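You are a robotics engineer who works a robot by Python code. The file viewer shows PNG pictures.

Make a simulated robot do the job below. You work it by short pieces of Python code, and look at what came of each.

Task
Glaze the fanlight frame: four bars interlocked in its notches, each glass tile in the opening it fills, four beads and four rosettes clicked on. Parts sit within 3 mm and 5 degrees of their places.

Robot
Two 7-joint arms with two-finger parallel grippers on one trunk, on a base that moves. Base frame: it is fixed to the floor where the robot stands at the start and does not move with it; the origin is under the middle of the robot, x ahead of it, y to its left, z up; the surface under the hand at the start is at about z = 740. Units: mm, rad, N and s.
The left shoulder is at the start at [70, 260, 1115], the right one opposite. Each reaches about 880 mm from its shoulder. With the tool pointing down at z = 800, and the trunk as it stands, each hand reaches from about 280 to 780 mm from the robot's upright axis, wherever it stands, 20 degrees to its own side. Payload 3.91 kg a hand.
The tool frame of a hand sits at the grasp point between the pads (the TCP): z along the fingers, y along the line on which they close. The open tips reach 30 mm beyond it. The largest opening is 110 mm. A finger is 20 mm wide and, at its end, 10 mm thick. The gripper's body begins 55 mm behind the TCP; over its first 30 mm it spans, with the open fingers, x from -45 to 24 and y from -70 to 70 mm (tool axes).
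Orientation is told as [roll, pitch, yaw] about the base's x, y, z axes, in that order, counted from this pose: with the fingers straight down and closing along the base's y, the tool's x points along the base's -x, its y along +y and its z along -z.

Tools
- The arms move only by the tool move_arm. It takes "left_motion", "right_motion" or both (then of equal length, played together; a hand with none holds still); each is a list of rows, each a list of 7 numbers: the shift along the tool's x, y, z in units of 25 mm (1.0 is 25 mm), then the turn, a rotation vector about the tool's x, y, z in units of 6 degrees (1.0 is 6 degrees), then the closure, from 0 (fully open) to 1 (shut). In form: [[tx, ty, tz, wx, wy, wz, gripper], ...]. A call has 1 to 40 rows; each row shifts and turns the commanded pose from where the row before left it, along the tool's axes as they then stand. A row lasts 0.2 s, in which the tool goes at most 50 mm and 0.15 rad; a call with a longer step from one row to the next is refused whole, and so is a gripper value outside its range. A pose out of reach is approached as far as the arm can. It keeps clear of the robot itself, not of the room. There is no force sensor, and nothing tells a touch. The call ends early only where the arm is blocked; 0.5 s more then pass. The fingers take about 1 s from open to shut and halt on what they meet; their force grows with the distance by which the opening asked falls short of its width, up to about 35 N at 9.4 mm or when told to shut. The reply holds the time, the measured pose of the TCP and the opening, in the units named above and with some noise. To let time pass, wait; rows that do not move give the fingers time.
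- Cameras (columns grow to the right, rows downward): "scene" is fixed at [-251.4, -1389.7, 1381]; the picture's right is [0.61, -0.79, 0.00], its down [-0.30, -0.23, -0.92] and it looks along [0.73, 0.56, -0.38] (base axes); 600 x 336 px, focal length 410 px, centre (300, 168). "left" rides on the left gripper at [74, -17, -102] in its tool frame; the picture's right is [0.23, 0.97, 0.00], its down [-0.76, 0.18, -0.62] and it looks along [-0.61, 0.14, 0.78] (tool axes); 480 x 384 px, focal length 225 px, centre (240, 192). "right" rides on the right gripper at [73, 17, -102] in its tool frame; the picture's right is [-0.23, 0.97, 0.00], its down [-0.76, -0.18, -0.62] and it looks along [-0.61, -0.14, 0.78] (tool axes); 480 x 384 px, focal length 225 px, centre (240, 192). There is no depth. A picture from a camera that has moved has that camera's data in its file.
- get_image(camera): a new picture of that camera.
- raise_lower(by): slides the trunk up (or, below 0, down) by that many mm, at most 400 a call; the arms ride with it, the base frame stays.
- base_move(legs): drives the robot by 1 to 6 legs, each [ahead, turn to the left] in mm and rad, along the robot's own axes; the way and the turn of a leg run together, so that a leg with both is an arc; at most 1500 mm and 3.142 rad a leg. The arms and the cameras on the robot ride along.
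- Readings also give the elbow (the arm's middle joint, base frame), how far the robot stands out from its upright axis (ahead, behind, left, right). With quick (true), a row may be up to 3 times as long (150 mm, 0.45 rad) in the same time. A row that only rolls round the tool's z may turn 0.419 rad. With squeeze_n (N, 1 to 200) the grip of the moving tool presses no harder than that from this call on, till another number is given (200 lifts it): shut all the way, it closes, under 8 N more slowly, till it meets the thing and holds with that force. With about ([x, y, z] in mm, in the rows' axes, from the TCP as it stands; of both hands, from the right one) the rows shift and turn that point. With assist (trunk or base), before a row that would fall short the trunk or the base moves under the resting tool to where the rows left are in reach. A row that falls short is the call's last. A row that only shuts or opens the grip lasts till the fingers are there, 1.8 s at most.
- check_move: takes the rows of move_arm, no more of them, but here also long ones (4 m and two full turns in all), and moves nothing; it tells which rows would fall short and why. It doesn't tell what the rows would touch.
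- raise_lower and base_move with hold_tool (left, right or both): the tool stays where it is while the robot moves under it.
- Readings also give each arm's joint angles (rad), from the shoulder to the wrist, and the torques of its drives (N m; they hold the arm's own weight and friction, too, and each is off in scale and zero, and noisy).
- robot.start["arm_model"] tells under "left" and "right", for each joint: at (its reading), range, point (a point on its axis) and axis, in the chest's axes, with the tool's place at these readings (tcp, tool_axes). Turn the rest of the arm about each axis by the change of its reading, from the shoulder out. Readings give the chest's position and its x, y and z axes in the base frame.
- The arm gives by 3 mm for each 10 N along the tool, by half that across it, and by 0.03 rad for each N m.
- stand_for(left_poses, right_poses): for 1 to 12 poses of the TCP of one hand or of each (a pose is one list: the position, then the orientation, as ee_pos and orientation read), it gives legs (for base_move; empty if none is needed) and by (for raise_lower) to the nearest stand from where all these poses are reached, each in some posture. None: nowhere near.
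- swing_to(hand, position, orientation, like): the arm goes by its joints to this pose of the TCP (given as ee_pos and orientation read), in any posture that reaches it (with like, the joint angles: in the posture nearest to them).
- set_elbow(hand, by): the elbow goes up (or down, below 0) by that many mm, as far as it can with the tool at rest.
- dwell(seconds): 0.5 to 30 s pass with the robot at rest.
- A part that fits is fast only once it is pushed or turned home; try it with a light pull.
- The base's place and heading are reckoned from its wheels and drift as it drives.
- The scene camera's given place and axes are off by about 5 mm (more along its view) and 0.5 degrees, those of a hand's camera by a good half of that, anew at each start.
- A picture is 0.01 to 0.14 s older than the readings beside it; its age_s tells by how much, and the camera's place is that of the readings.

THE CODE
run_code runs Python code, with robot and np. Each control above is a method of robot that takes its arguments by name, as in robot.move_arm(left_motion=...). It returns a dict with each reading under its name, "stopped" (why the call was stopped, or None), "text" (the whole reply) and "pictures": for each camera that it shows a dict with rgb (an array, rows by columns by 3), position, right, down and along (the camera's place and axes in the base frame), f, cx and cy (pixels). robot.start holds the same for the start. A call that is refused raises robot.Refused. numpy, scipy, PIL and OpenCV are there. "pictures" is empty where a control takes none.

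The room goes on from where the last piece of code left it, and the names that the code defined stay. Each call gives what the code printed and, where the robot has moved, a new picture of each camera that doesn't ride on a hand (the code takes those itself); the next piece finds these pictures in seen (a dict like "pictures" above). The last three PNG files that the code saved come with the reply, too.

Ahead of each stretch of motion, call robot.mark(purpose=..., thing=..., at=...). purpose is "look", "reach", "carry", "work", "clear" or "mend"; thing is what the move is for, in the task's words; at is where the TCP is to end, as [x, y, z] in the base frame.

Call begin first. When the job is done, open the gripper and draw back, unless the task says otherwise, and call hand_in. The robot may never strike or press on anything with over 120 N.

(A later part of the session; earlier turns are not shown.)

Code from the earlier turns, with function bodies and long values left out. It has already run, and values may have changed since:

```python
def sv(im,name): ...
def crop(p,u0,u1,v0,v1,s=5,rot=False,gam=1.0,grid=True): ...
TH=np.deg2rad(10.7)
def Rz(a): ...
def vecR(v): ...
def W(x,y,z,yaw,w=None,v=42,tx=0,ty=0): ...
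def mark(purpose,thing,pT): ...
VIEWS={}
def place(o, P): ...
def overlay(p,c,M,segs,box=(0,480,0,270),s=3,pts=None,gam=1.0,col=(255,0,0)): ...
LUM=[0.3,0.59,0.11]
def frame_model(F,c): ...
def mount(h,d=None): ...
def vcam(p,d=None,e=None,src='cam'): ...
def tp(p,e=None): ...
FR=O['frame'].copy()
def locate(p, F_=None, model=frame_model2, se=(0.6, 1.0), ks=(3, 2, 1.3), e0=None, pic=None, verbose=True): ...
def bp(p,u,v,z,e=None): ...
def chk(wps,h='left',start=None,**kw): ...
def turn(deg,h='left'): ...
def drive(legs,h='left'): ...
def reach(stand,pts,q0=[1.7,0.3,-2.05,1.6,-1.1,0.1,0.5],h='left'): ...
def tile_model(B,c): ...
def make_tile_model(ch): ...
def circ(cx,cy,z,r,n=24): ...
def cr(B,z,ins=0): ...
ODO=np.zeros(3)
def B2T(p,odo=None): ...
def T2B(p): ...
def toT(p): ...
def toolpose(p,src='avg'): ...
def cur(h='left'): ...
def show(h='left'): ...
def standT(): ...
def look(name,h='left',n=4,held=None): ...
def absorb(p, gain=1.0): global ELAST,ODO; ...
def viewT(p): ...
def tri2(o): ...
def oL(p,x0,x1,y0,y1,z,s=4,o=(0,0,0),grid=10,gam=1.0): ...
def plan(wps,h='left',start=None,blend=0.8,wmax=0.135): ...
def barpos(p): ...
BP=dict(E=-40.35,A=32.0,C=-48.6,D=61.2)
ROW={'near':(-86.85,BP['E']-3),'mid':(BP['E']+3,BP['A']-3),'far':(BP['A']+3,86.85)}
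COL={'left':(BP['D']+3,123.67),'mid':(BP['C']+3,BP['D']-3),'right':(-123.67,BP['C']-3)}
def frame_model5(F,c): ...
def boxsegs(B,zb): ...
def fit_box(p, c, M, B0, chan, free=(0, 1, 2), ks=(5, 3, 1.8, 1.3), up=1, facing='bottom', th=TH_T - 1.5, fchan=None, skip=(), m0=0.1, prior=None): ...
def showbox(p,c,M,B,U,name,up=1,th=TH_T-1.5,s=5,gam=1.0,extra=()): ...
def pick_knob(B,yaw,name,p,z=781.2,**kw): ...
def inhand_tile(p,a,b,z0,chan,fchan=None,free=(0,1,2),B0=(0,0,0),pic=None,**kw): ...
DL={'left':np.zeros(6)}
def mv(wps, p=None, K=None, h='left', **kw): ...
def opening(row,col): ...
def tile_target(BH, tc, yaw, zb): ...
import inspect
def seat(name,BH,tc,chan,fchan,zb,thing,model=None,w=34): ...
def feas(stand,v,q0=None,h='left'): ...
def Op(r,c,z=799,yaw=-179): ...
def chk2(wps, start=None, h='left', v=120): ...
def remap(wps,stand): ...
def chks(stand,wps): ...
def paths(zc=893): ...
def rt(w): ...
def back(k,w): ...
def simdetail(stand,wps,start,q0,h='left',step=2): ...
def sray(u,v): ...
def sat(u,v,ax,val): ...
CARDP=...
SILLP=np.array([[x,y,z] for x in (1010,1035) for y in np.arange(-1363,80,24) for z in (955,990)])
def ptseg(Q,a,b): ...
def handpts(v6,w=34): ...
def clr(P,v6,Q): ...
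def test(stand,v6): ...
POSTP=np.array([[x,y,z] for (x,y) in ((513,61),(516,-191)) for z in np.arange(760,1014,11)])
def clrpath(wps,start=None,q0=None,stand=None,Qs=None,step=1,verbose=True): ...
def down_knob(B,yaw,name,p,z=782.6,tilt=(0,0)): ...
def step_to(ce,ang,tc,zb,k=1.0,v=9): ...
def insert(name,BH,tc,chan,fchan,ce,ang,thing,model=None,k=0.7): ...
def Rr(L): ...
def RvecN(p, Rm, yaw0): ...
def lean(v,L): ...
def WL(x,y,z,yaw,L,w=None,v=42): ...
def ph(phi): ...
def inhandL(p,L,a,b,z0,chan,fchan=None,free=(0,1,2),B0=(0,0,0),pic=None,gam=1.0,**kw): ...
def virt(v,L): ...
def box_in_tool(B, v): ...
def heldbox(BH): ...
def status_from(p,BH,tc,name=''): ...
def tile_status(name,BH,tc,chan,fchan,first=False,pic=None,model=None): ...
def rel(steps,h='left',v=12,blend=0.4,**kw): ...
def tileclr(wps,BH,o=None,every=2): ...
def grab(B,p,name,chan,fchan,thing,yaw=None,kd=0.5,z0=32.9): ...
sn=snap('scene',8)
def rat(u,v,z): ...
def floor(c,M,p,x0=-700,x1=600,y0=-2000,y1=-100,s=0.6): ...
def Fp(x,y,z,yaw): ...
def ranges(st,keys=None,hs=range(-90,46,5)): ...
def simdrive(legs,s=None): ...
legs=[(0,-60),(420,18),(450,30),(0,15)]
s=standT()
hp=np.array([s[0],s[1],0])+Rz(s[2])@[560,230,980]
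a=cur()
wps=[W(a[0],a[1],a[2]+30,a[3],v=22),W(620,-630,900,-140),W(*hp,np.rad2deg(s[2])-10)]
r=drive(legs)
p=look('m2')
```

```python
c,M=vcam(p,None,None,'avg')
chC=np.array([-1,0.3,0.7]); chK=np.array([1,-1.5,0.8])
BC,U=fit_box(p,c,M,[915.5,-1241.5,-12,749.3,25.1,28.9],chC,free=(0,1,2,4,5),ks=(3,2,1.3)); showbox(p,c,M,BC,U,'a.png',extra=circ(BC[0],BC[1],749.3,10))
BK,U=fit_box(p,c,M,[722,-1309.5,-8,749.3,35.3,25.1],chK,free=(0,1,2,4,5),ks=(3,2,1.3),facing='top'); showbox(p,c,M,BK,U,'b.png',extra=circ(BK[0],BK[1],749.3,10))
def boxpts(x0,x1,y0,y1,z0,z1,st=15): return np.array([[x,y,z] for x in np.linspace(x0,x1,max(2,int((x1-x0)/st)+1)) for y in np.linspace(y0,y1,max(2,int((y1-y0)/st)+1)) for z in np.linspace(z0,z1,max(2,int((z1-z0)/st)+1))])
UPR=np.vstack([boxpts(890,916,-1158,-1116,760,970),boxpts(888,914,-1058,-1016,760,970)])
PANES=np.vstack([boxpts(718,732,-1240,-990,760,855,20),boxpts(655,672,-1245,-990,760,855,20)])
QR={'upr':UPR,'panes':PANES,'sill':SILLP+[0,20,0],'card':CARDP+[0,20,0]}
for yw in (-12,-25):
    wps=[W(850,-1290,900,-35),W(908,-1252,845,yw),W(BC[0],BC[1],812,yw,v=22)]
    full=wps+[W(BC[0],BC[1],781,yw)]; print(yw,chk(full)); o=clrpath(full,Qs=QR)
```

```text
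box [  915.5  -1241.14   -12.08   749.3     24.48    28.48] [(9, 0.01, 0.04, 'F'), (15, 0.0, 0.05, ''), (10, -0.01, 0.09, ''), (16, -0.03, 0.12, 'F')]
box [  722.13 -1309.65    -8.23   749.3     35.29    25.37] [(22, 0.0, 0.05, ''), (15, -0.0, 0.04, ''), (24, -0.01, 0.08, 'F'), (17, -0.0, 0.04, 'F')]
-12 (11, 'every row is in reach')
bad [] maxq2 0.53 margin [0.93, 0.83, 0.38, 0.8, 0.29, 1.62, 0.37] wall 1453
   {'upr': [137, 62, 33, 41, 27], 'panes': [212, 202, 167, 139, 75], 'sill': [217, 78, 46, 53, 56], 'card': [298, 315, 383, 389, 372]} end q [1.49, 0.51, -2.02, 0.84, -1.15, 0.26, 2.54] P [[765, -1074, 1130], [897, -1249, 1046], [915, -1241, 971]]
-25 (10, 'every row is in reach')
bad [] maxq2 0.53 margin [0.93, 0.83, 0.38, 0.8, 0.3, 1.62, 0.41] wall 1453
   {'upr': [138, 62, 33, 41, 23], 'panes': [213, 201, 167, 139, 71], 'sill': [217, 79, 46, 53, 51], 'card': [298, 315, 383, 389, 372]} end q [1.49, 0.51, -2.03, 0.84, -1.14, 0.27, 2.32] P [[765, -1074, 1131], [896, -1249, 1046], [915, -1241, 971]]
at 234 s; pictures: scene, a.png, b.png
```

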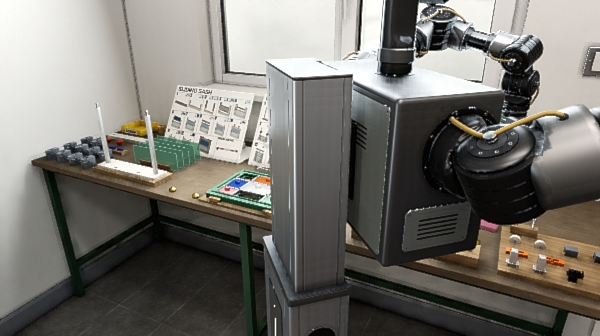

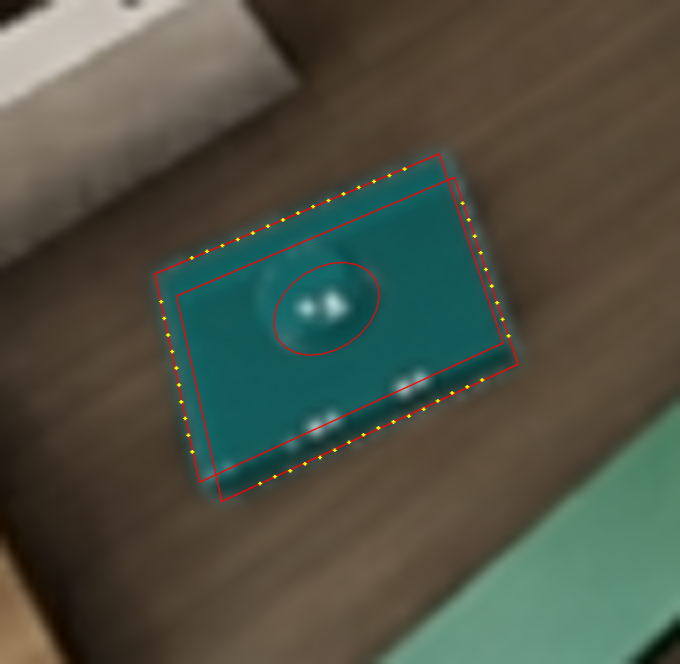

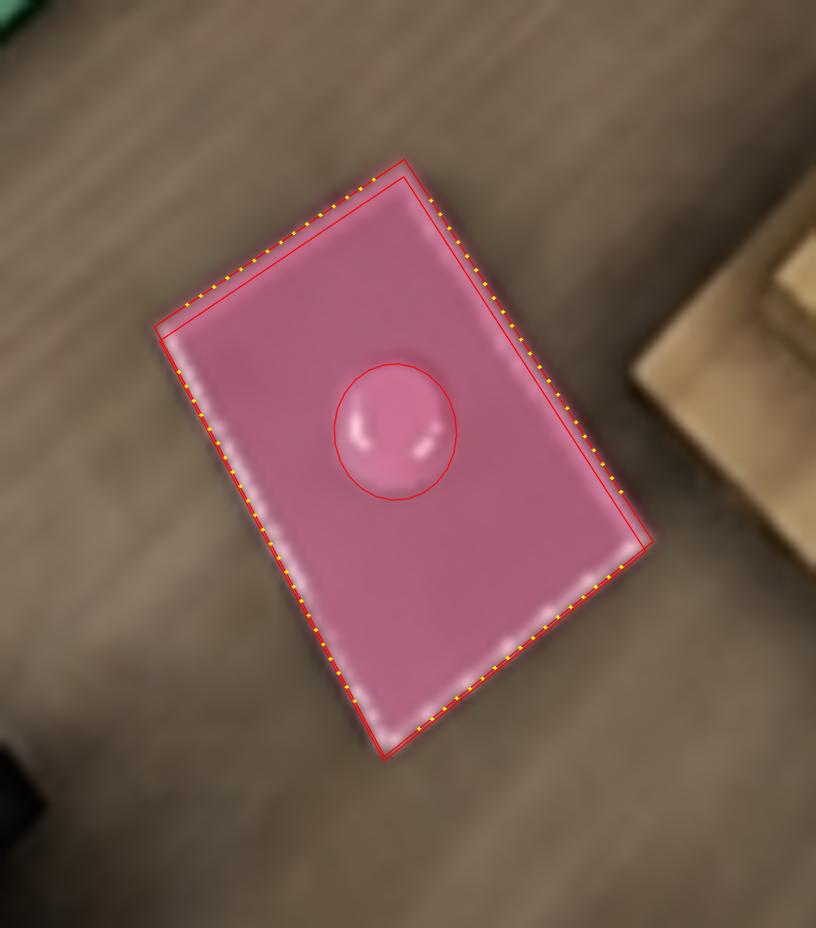

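```python
yw=-12; wps=[W(850,-1290,900,-35),W(908,-1254,845,yw),W(BC[0],BC[1]-2,813,yw,v=22)]
mv(wps,extra=1)
p=look('cy1'); c,M=vcam(p,None,None,'avg'); print(tp(p),DL)
chC=np.array([-1,0.5,0.7])
B,U=fit_box(p,c,M,[BC[0],BC[1],BC[2],749.3,25.1,28.9],chC,free=(0,1,2),ks=(7,4,2.5,1.8,1.3)); showbox(p,c,M,B,U,'a.png',extra=circ(B[0],B[1],B[3],10)+circ(B[0],B[1],B[3]+11,7.5),gam=0.8)
sv(crop(p,0,480,0,300,2.5),'b.png')
```

```text
rows 11 err [1.59, 1.15, 1.5, -0.09, -0.14, -0.09]
left t 236.3 T [  917.09 -1241.99   814.5    -12.09    -0.14    -0.09] w 34.0 q [1.576, 0.541, -2.084, 0.946, -1.143, 0.293, 2.609] elb [  773. -1065.  1163.] chest 1174.8
[  916.6  -1242.4    815.17   -12.14    -0.18    -0.11] {'left': array([-1.11, -0.81, -1.05,  0.06,  0.1 ,  0.06])}
box [  916.63 -1242.84   -12.06   749.3     25.1     28.9 ] [(14, 0.19, 0.05, ''), (19, -0.23, 0.04, ''), (13, 0.32, 0.06, ''), (31, -0.08, 0.05, 'F')]
at 236 s; pictures: scene, a.png, b.png
```

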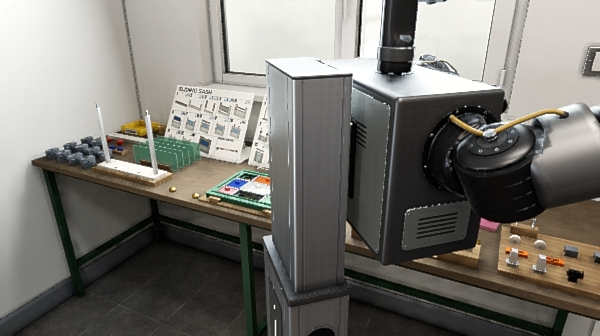

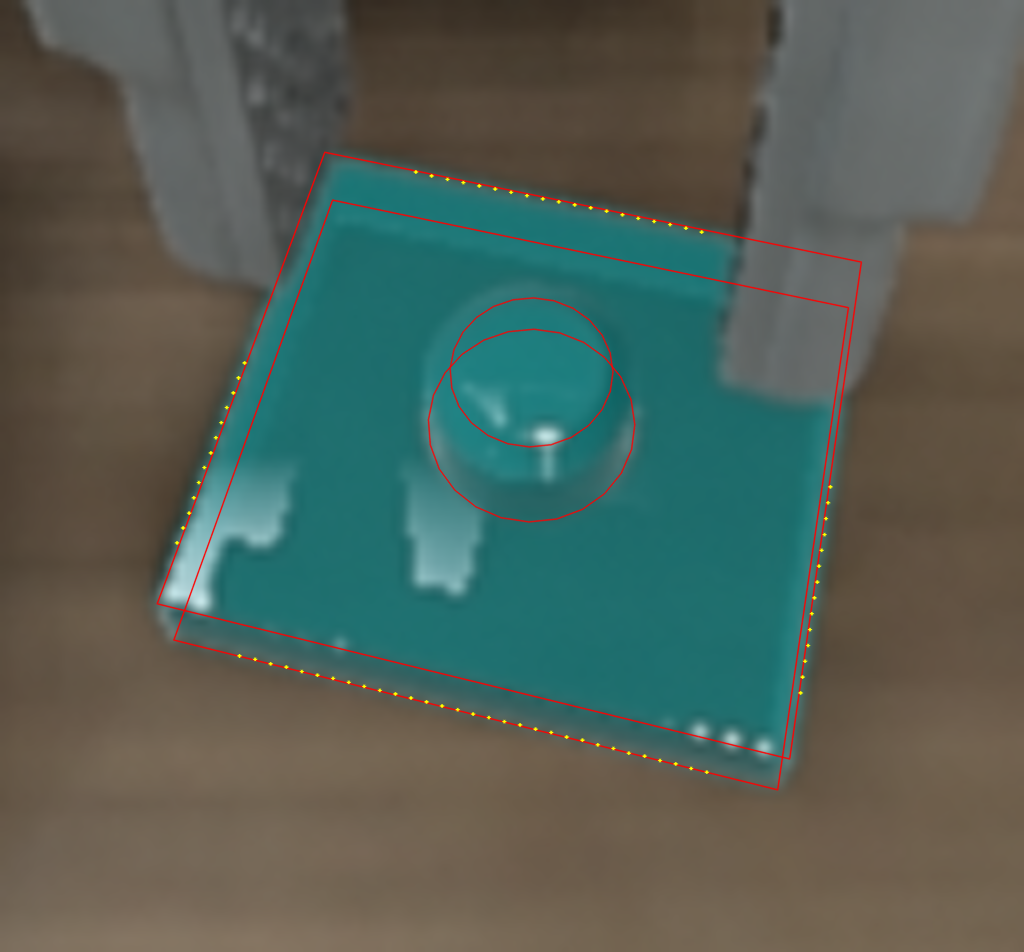

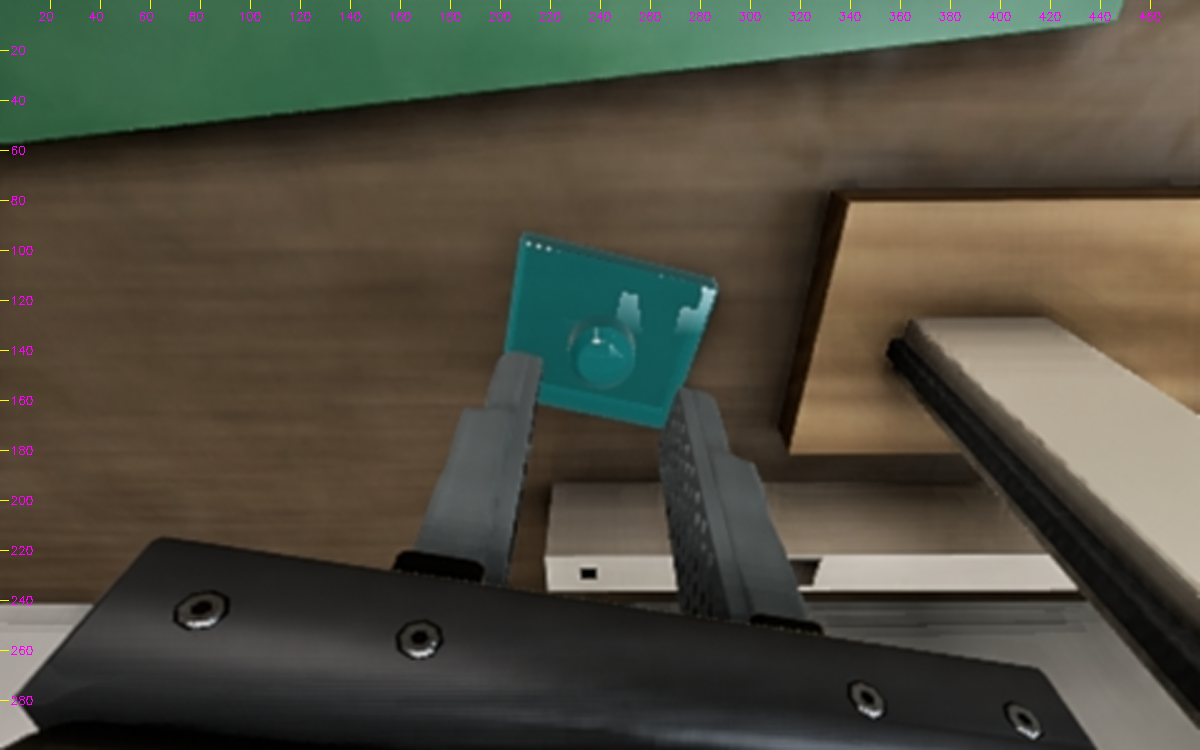

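```python
BC=B.copy()
BH,q=grab(BC,p,'cy2',chC,None,'cyan glass tile',yaw=BC[2],kd=0.4)
```

```text
rows 5 err [-0.18, 1.18, -0.3, -0.03, -0.14, -0.09]
left t 237.6 T [  916.44 -1241.66   781.9    -12.09    -0.14    -0.09] w 34.2 q [1.506, 0.513, -2.084, 0.869, -1.098, 0.295, 2.585] elb [  767. -1076.  1137.] chest 1174.8
expect [ 0.44 -0.79 -0.11 33.   25.1  28.9 ]
box [ 0.17 -0.37  0.02 33.   25.1  28.9 ] [(5, -0.18, 0.06, ''), (36, 0.04, 0.04, 'F'), (4, -0.8, 0.04, ''), (20, 0.15, 0.06, '')]
left t 238.1 T [  916.66 -1241.6    782.     -12.09    -0.02    -0.11] w 18.7 q [1.506, 0.513, -2.086, 0.867, -1.1, 0.295, 2.585] elb [  767. -1076.  1137.] chest 1174.8
box [ 0.67  0.25  0.04 32.03 25.1  28.9 ] [(12, -0.06, 0.04, ''), (36, 0.02, 0.04, 'F'), (9, -0.14, 0.06, ''), (7, 0.56, 0.05, '')]
at 238 s; pictures: scene, a.png
```

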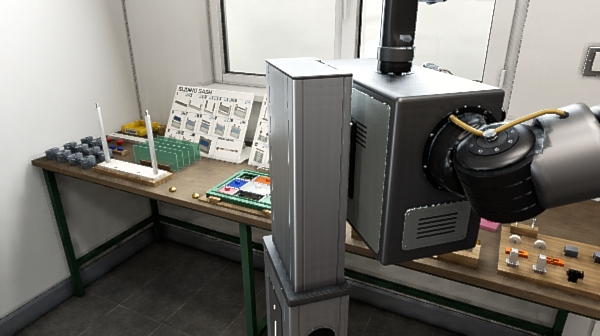

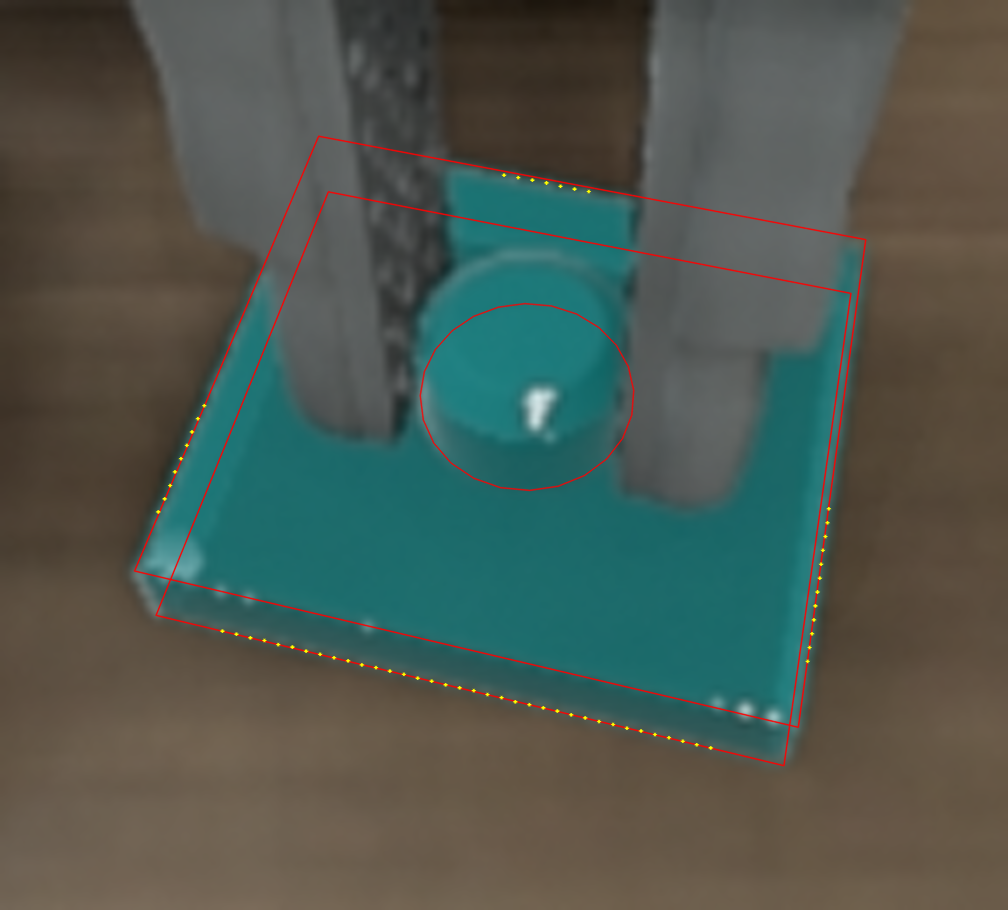

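```python
BH=inhandL(q,0,25.1,28.95,32.6,chC,free=(0,1,2),B0=BH[:3],ks=(1.8,1.3))
tc=opening('far','left'); a=cur(); DL['left']=np.zeros(6)
wps=[W(a[0],a[1]-1,a[2]+35,a[3],v=22),W(870,-1255,880,-22),W(800,-1225,925,-42),W(775,-1168,930,-55)]
print(chk(wps)); o=clrpath(wps,Qs=QR)
rows,S=plan(wps); print([ (round(min(np.linalg.norm((s[:3]+heldbox(BH)[0]@vecR(s).T)[:,None]-Q[None],axis=2).min() for Q in (UPR,PANES)))) for s in S])
mark('carry','cyan glass tile',tile_target(BH,tc,0,754.7))
r=mv(wps)
if r is not None and not r.get('stopped'):
    turn(55)
    p=look('cy3',held=heldbox(BH)); c,M=vcam(p,None,None,'avg')
    sv(oL(p,-170,170,-200,200,766.7,s=2.6,o=FR,grid=20),'a.png'); sv(crop(p,0,480,0,300,2.5),'b.png')
```

```text
box [ 0.47  0.29  0.05 32.6  25.1  28.95] [(12, -0.13, 0.04, ''), (36, 0.02, 0.04, 'F'), (9, -0.33, 0.06, ''), (7, 0.34, 0.05, '')]
(10, 'every row is in reach')
bad [] maxq2 0.83 margin [0.98, 0.91, 0.4, 0.58, 0.25, 1.73, 0.35] wall 1328
   {'upr': [139, 63, 33, 41, 27], 'panes': [214, 202, 168, 124, 76], 'sill': [219, 79, 44, 52, 63], 'card': [295, 312, 378, 358, 336]} end q [1.99, 0.83, -2.16, 1.94, -1.22, 0.16, 2.44] P [[777, -943, 1270], [763, -1165, 1196], [775, -1168, 1120]]
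[51, 51, 51, 52, 60, 68, 64, 43, 33, 33, 32]
rows 10 err [-0.97, -2.95, -1.5, -0.0, -0.27, -0.12]
left t 240.6 T [  774.03 -1170.95   928.5    -55.      -0.27    -0.12] w 18.7 q [1.955, 0.85, -2.096, 1.953, -1.26, 0.145, 2.454] elb [ 783. -942. 1260.] chest 1173.1
turned 57.07 stand [  179.8 -1086.9] 12.32
left t 244.0 T [ 574.11 -632.99  928.3     2.18    0.23    0.01] w 18.7 q [1.953, 0.841, -2.096, 1.948, -1.265, 0.147, 2.456] elb [ 388. -503. 1259.] chest 1173.1
at 244 s; pictures: scene, a.png, b.png
```

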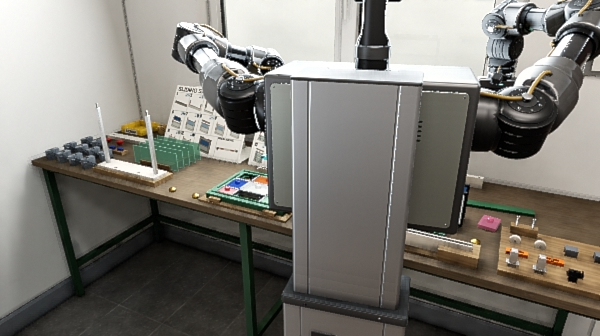

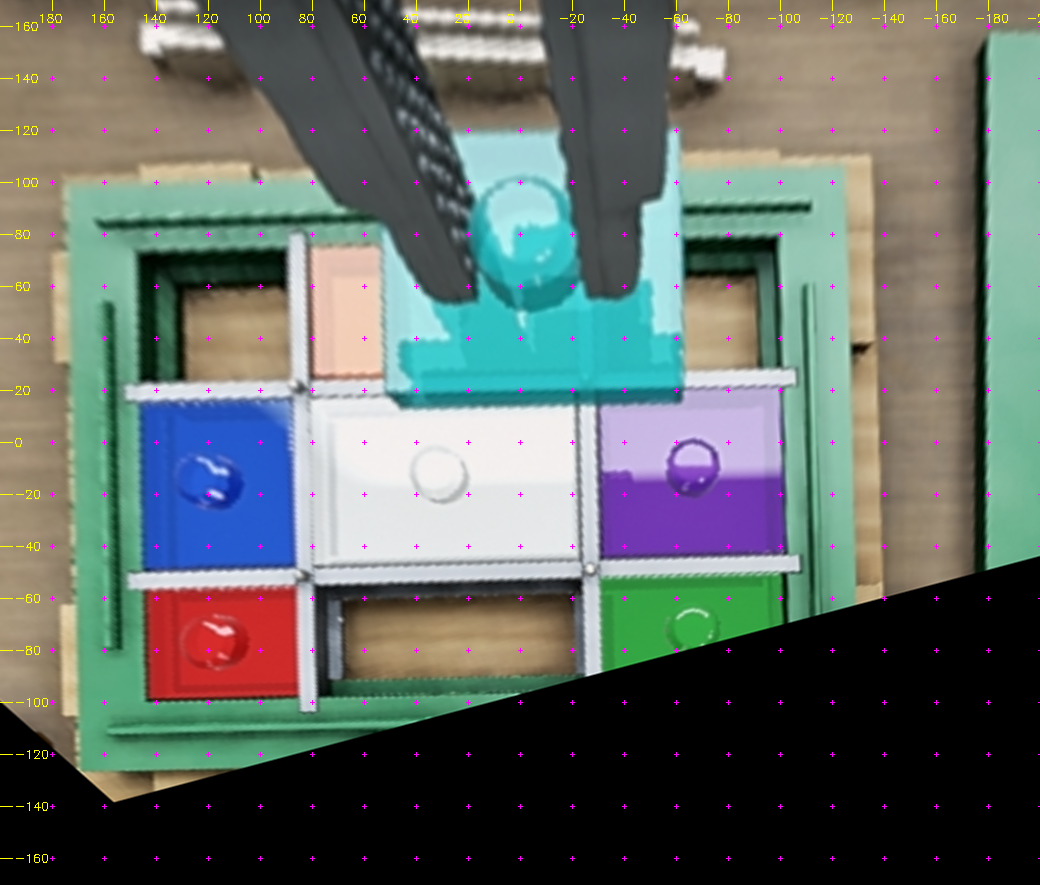

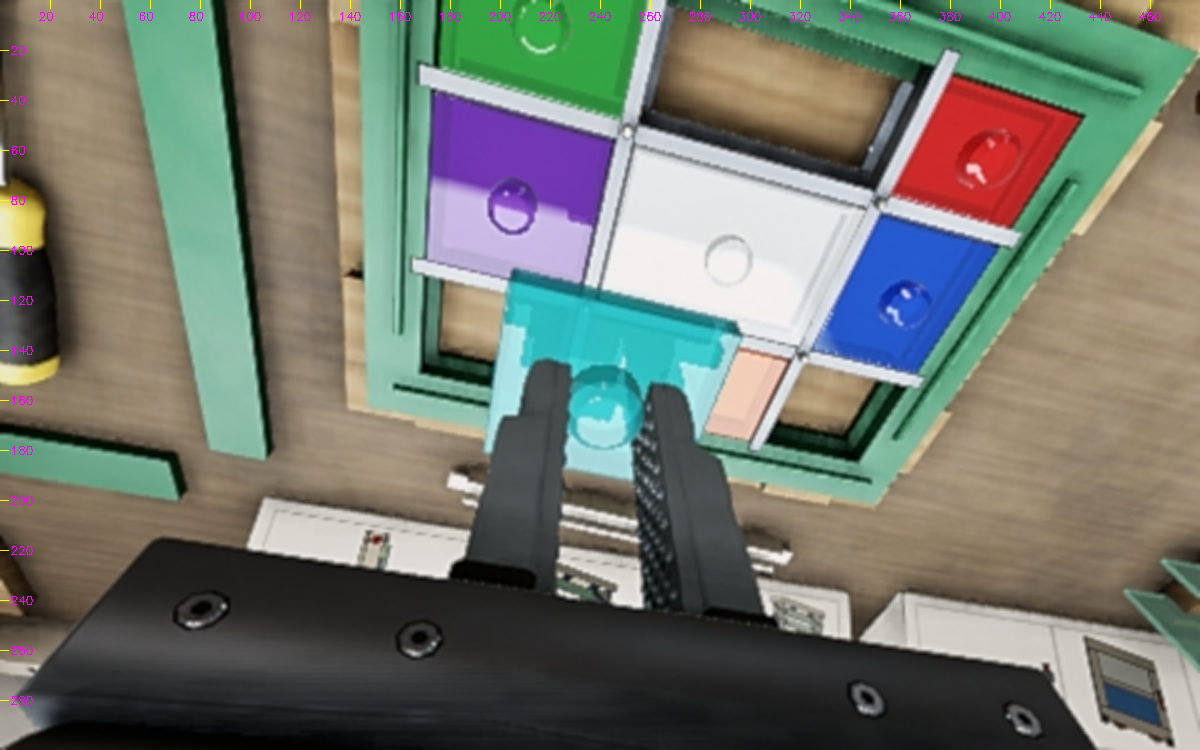

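```python
e=locate(p,se=(40,40,1,1,1,50),ks=(5,3,2),e0=[10,-22.7,0,0,0,-24],model=frame_model)
e=locate(p,se=(40,40,1,1,1,50),ks=(2,1.3),e0=e,model=frame_model5,pic='a.png')
ODO0=ODO.copy(); absorb(p); print(ODO,standT(),cur())
def reodo(B,o_old):   # a bench point/box measured under an older odometry correction, in the present one
    X=B2T(T2Bo(np.array([B[0],B[1],0.]),o_old)); B=np.array(B,float).copy(); B[:2]=X[:2]; B[2]+=np.rad2deg(ODO[0]-o_old[0]); return B
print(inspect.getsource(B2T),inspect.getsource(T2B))
```

```text
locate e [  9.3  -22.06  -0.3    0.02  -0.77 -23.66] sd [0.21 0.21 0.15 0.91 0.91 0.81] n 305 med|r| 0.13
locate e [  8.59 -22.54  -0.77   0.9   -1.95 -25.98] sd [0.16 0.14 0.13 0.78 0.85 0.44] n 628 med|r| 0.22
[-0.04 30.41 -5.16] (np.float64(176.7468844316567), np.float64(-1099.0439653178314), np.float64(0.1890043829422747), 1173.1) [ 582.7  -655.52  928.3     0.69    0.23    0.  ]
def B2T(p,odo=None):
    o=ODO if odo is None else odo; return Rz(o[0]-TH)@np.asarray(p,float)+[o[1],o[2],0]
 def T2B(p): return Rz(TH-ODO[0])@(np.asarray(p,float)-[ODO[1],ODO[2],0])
at 244 s; pictures: a.png
```

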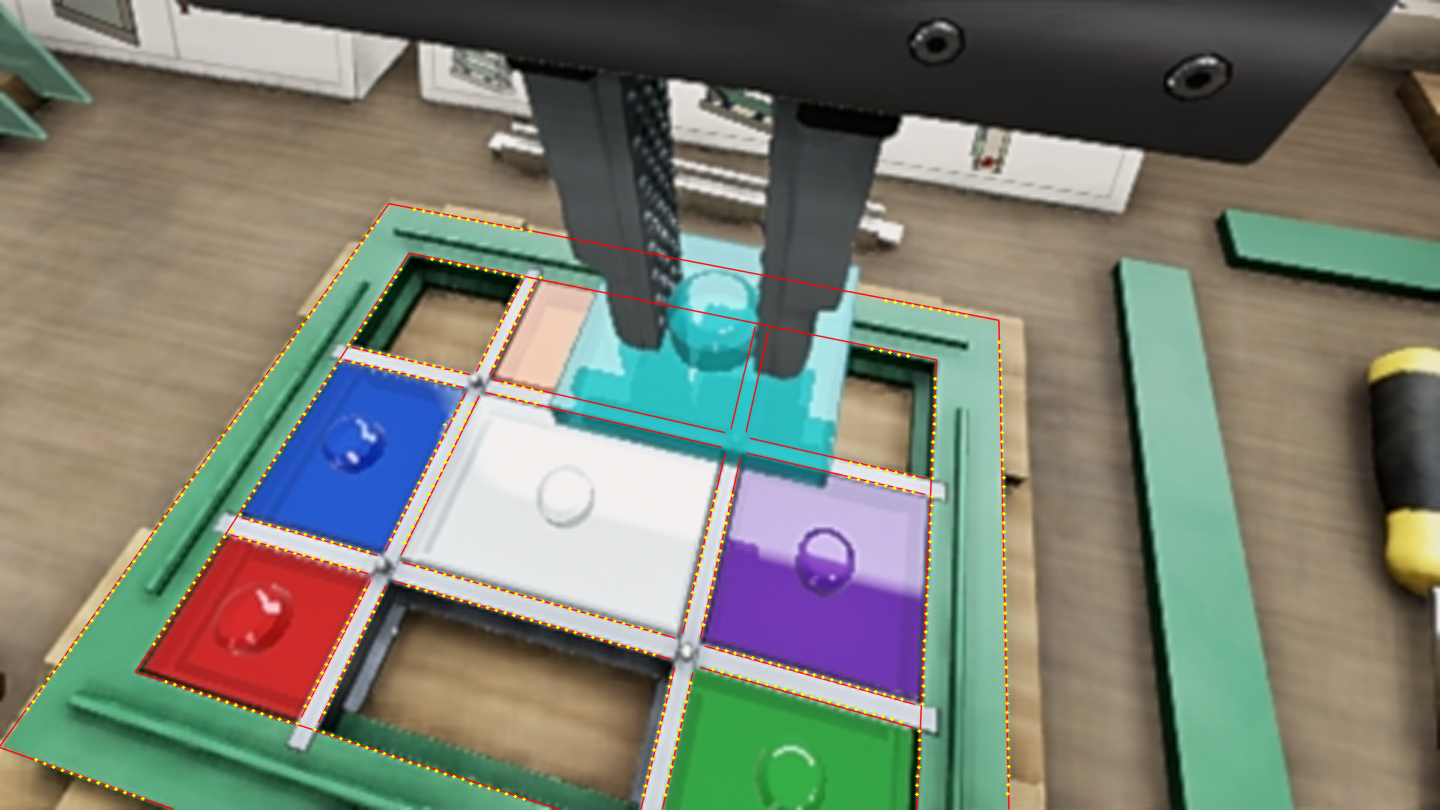

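```python
def T2Bo(p,o): return Rz(TH-o[0])@(np.asarray(p,float)-[o[1],o[2],0])
def reodoP(P,o_old): return np.array([B2T(T2Bo(x,o_old)) for x in P])
BK=reodo(BK,ODO0); UPR=reodoP(UPR,ODO0); PANES=reodoP(PANES,ODO0); QR={'upr':UPR,'panes':PANES,'sill':SILLP,'card':CARDP}; print(BK)
t=tile_target(BH,tc,0,779); print(t)
wps=[W(t[0]-6,t[1]-16,850,t[3]),W(*t,v=18)]
print(chk(wps)); o=clrpath(wps,Qs={'card':CARDP,'post':POSTP})
mv(wps,extra=1)
p,ce,ang,Cn=tile_status('cy4',BH,tc,chC,None,first=True,pic='a.png')
BH2=inhandL(p,0,BH[4],BH[5],BH[3],chC,free=(0,1,2),B0=BH[:3],ks=(1.8,1.3),pic='b.png')
```

```text
[  713.1  -1335.8     -9.71   749.3     35.29    25.37]
[ 636.22 -512.89  822.8     0.82]
(8, 'every row is in reach')
bad [] maxq2 0.88 margin [0.98, 1.23, 0.41, 0.56, 0.24, 1.84, 0.54] wall 897
   {'card': [492, 280, 234, 186, 174], 'post': [314, 302, 294, 302, 284]} end q [1.62, 0.84, -2.02, 1.24, -1.18, 0.16, 1.82] P [[414, -519, 1172], [633, -525, 1089], [636, -513, 1013]]
rows 9 err [0.11, -3.97, -1.8, -0.14, 0.12, -0.11]
left t 245.8 T [ 636.33 -516.86  821.      0.69    0.12   -0.11] w 18.7 q [1.679, 0.824, -2.166, 1.286, -1.089, 0.208, 1.885] elb [ 420. -520. 1184.] chest 1173.6
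locate e [-1.19 -0.39  0.91 -0.12 -0.17  2.57] sd [0.37 0.23 0.43 0.96 0.98 1.72] n 232 med|r| 0.2
locate e [-0.35  0.06 -0.25  1.2  -0.05  3.32] sd [0.09 0.08 0.11 0.86 0.98 0.69] n 460 med|r| 0.22
cy4 off [-0.31 -3.63] ang 0.08 corner z [777.31 777.46 777.35 777.21] w 18.7
box [ 0.42 -0.1   0.22 32.6  25.1  28.95] [(3, 1.23, 0.05, ''), (36, 0.02, 0.11, 'F'), (9, 0.11, 0.05, ''), (7, 0.9, 0.43, '')]
at 246 s; pictures: scene, a.png, b.png
```

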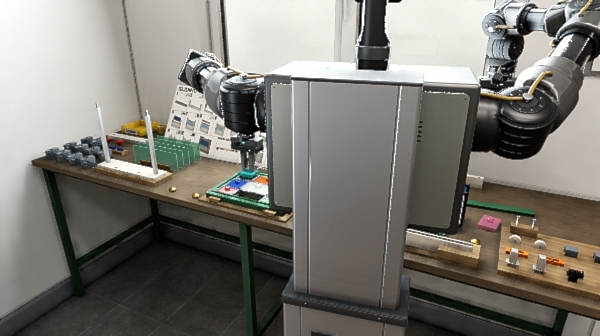

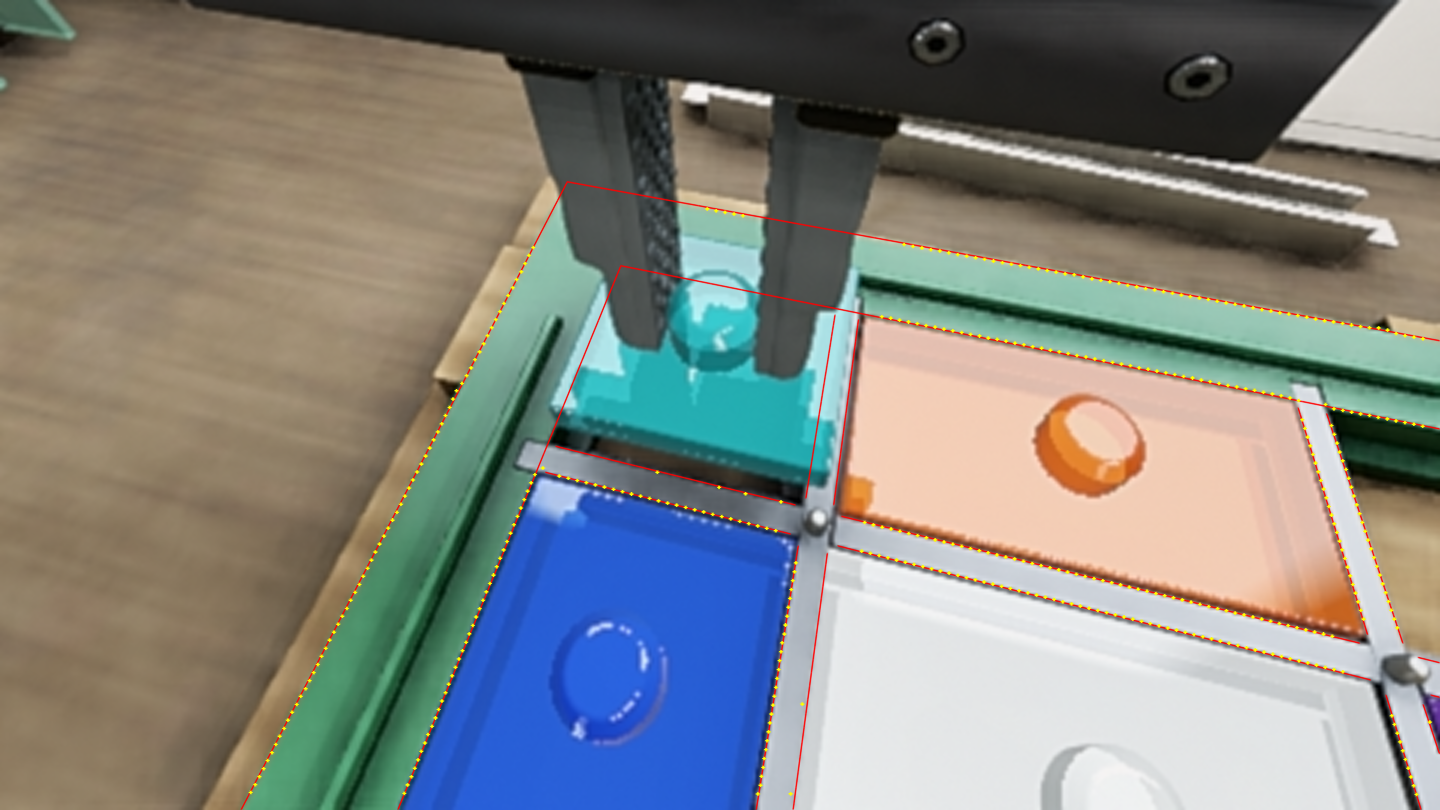

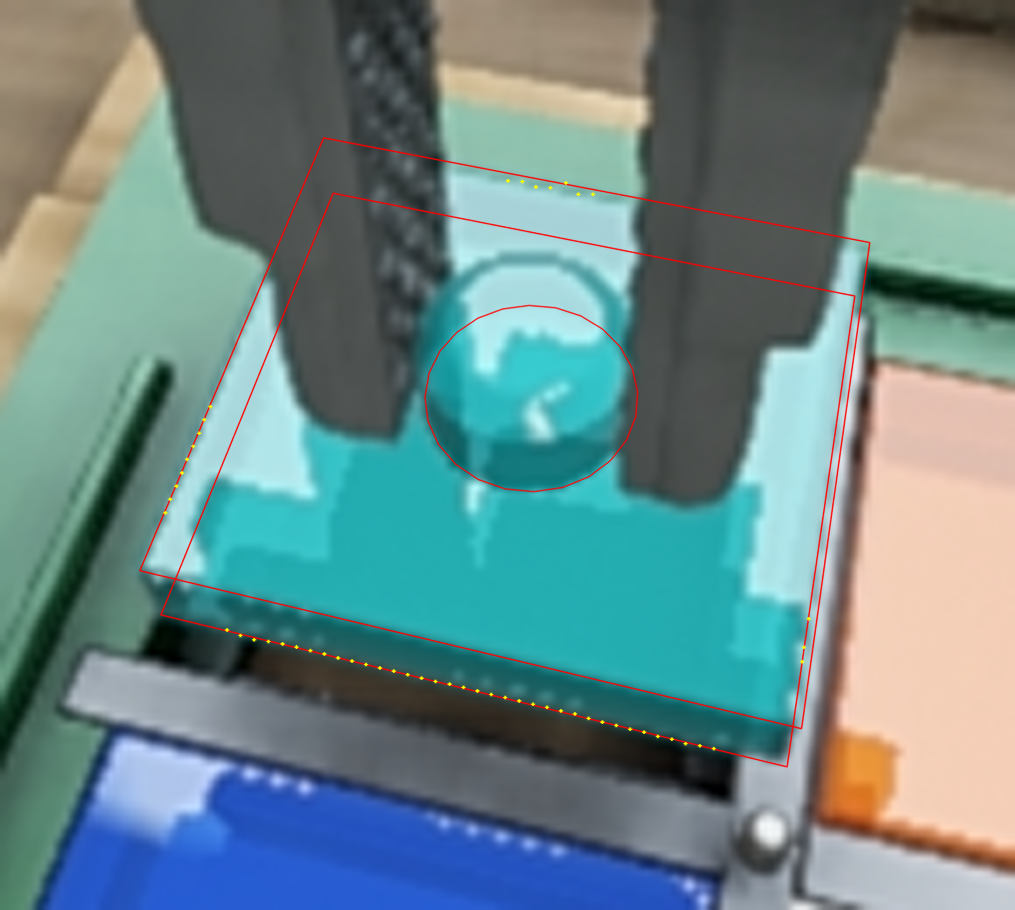

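```python
absorb(p)
d=tc-ce[:2]; rel([(d[0]*0.8,d[1]*0.92,-1.5,-ang*0.8),(d[0]*0.8,d[1]*0.92,772.5-ce[2],-ang*0.8)],v=6,extra=1)
p,ce,ang,Cn=tile_status('cy5',BH,tc,chC,None,pic='a.png')
c,M=mount('left'); sv(overlay(p,c,M,boxsegs(BH,BH[3]+9.7),box=(150,330,60,210),s=6),'b.png')
```

```text
rows 3 err [-0.78, 1.3, 0.23, 0.12, 0.0, -0.17]
left t 246.6 T [ 635.4  -512.15  816.4     0.94    0.     -0.17] w 18.7 q [1.669, 0.826, -2.168, 1.267, -1.08, 0.211, 1.871] elb [ 421. -525. 1181.] chest 1173.6
locate e [-0.83 -0.06 -0.49  3.29  0.35 -0.54] sd [0.09 0.07 0.11 0.9  1.23 0.68] n 479 med|r| 0.23
cy5 off [-1.04  1.24] ang 0.12 corner z [772.88 773.03 772.92 772.77] w 18.7
at 247 s; pictures: scene, a.png, b.png
```

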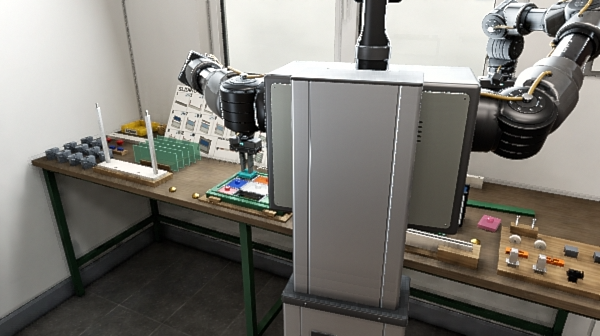

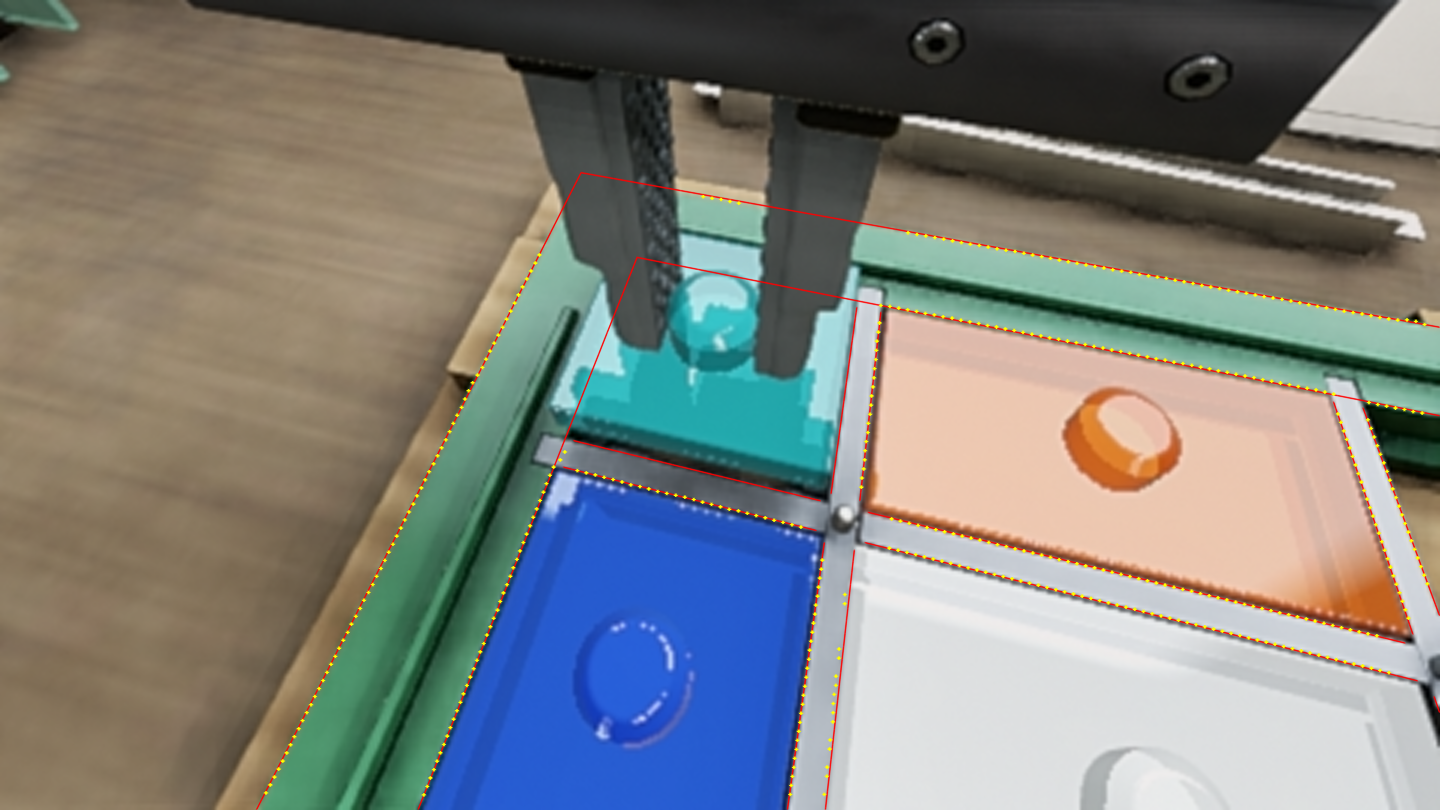

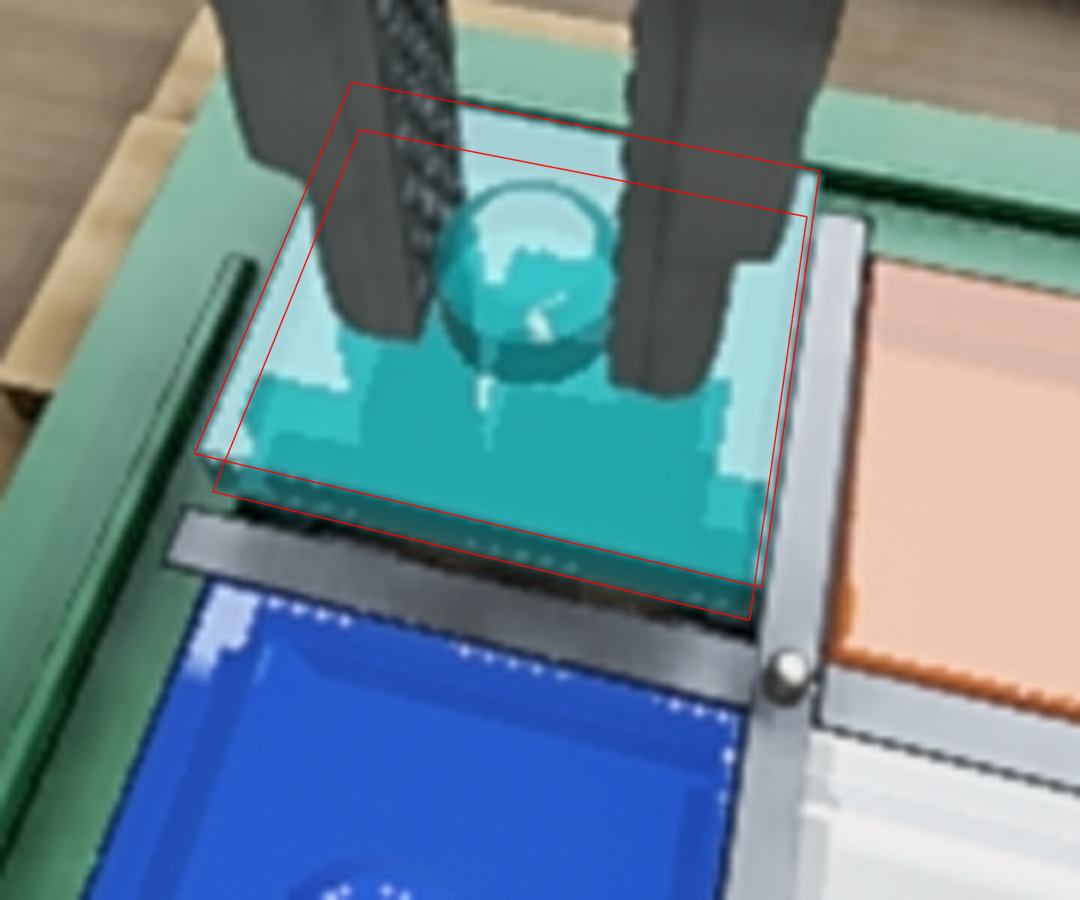

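```python
def frame_model5(F,c):
    o=F[:3]; z=F[3]; Rm=Rz(np.deg2rad(o[2])); S=frame_model(F,c)
    for s in (-1,1):
        for x,si in ((BP['E'],1),(BP['A'],-1)):
            for k,(y0,y1) in COL.items():
                if not(k=='mid' and s==si): S.append((place(o,[x+s*3.05,y0+2,z]),place(o,[x+s*3.05,y1-2,z]),Rm@np.array([s,0,0.]),LUM))
        for y,si in ((BP['C'],1),(BP['D'],-1)):
            for k,(x0,x1) in ROW.items():
                if not(k=='mid' and s==si): S.append((place(o,[x0+2,y+s*3.05,z]),place(o,[x1-2,y+s*3.05,z]),Rm@np.array([0,s,0.]),LUM))
    return S
locate(p,se=(1.5,1.5,0.9,1.5,1.5,2.5),ks=(2.5,1.5),model=frame_model5); ce,ang,Cn=status_from(p,BH,tc)
insert('cy6',BH,tc,chC,None,ce,ang,'cyan glass tile',k=0.7)
```

```text
locate e [-0.74  0.06 -0.6   2.16  0.15 -0.77] sd [0.1  0.07 0.12 0.9  1.23 0.7 ] n 405 med|r| 0.17
 off [-0.95  1.31] ang 0.11 corner z [772.8  772.89 772.77 772.68] w 18.7
rows 4 err [0.09, -0.7, -0.82, 0.08, 0.0, -0.06]
left t 247.5 T [ 636.16 -513.76  805.3     0.94    0.     -0.06] w 18.7 q [1.641, 0.815, -2.164, 1.25, -1.063, 0.208, 1.869] elb [ 421. -527. 1174.] chest 1173.6
locate e [-0.55  0.24 -0.35  2.34  0.31 -0.68] sd [0.08 0.06 0.1  0.85 1.19 0.66] n 400 med|r| 0.16
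cy6 off [ 0.01 -0.05] ang 0.08 corner z [761.76 761.89 761.8  761.67] w 18.7
rows 3 err [-0.64, 0.35, 1.98, -0.0, -0.11, -0.17]
left t 248.2 T [ 635.52 -513.41  798.8     0.94   -0.11   -0.17] w 18.7 q [1.625, 0.813, -2.162, 1.243, -1.051, 0.204, 1.868] elb [ 422. -525. 1171.] chest 1173.7
locate e [-0.42 -0.15 -0.07  1.96  0.27 -1.36] sd [0.12 0.07 0.1  0.83 1.16 0.92] n 374 med|r| 0.15
cy6s off [-0.48 -0.61] ang 0.03 corner z [755.26 755.33 755.2  755.12] w 18.7
[ 635.63 -513.57  799.03    0.86    0.08   -0.15]
left t 248.8 T [ 634.4  -514.83  799.3     0.86   -0.11   -0.06] w 34.0 q [1.625, 0.817, -2.161, 1.25, -1.051, 0.201, 1.871] elb [ 421. -524. 1168.] chest 1173.6
seated True
at 249 s; pictures: scene, a.png, b.png
```

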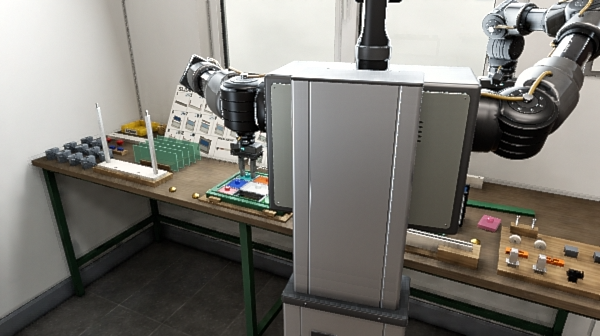

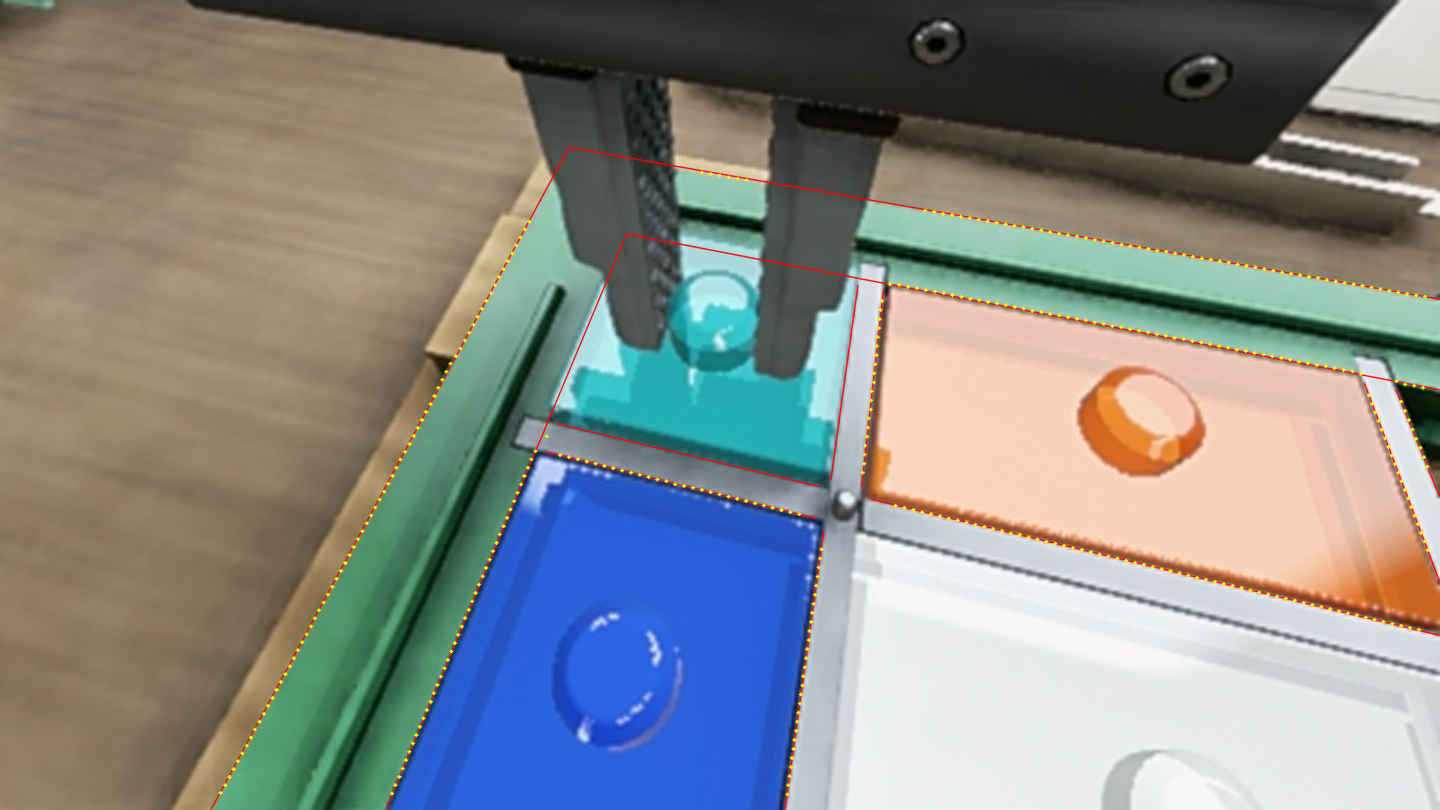

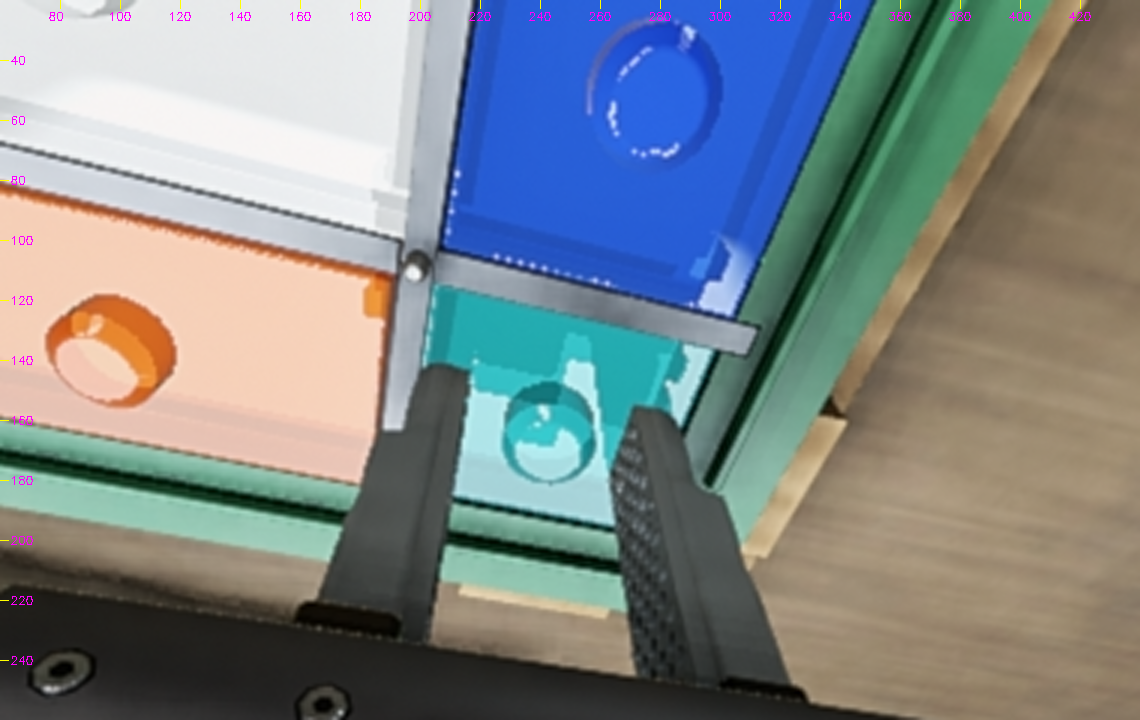

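```python
v=VIEWS['m2']; sv(crop(v,260,360,0,60,12,gam=0.6),'a.png'); sv(crop(sn,380,500,160,240,10,rot=False,gam=0.7),'b.png'); sv(crop(VIEWS['c1'],250,480,60,220,5,gam=0.6),'c.png')
print(vcam(v,None,None,'avg')[0])
```

```text
[  678.58 -1266.45  1077.04]
at 249 s; pictures: a.png, b.png, c.png
```

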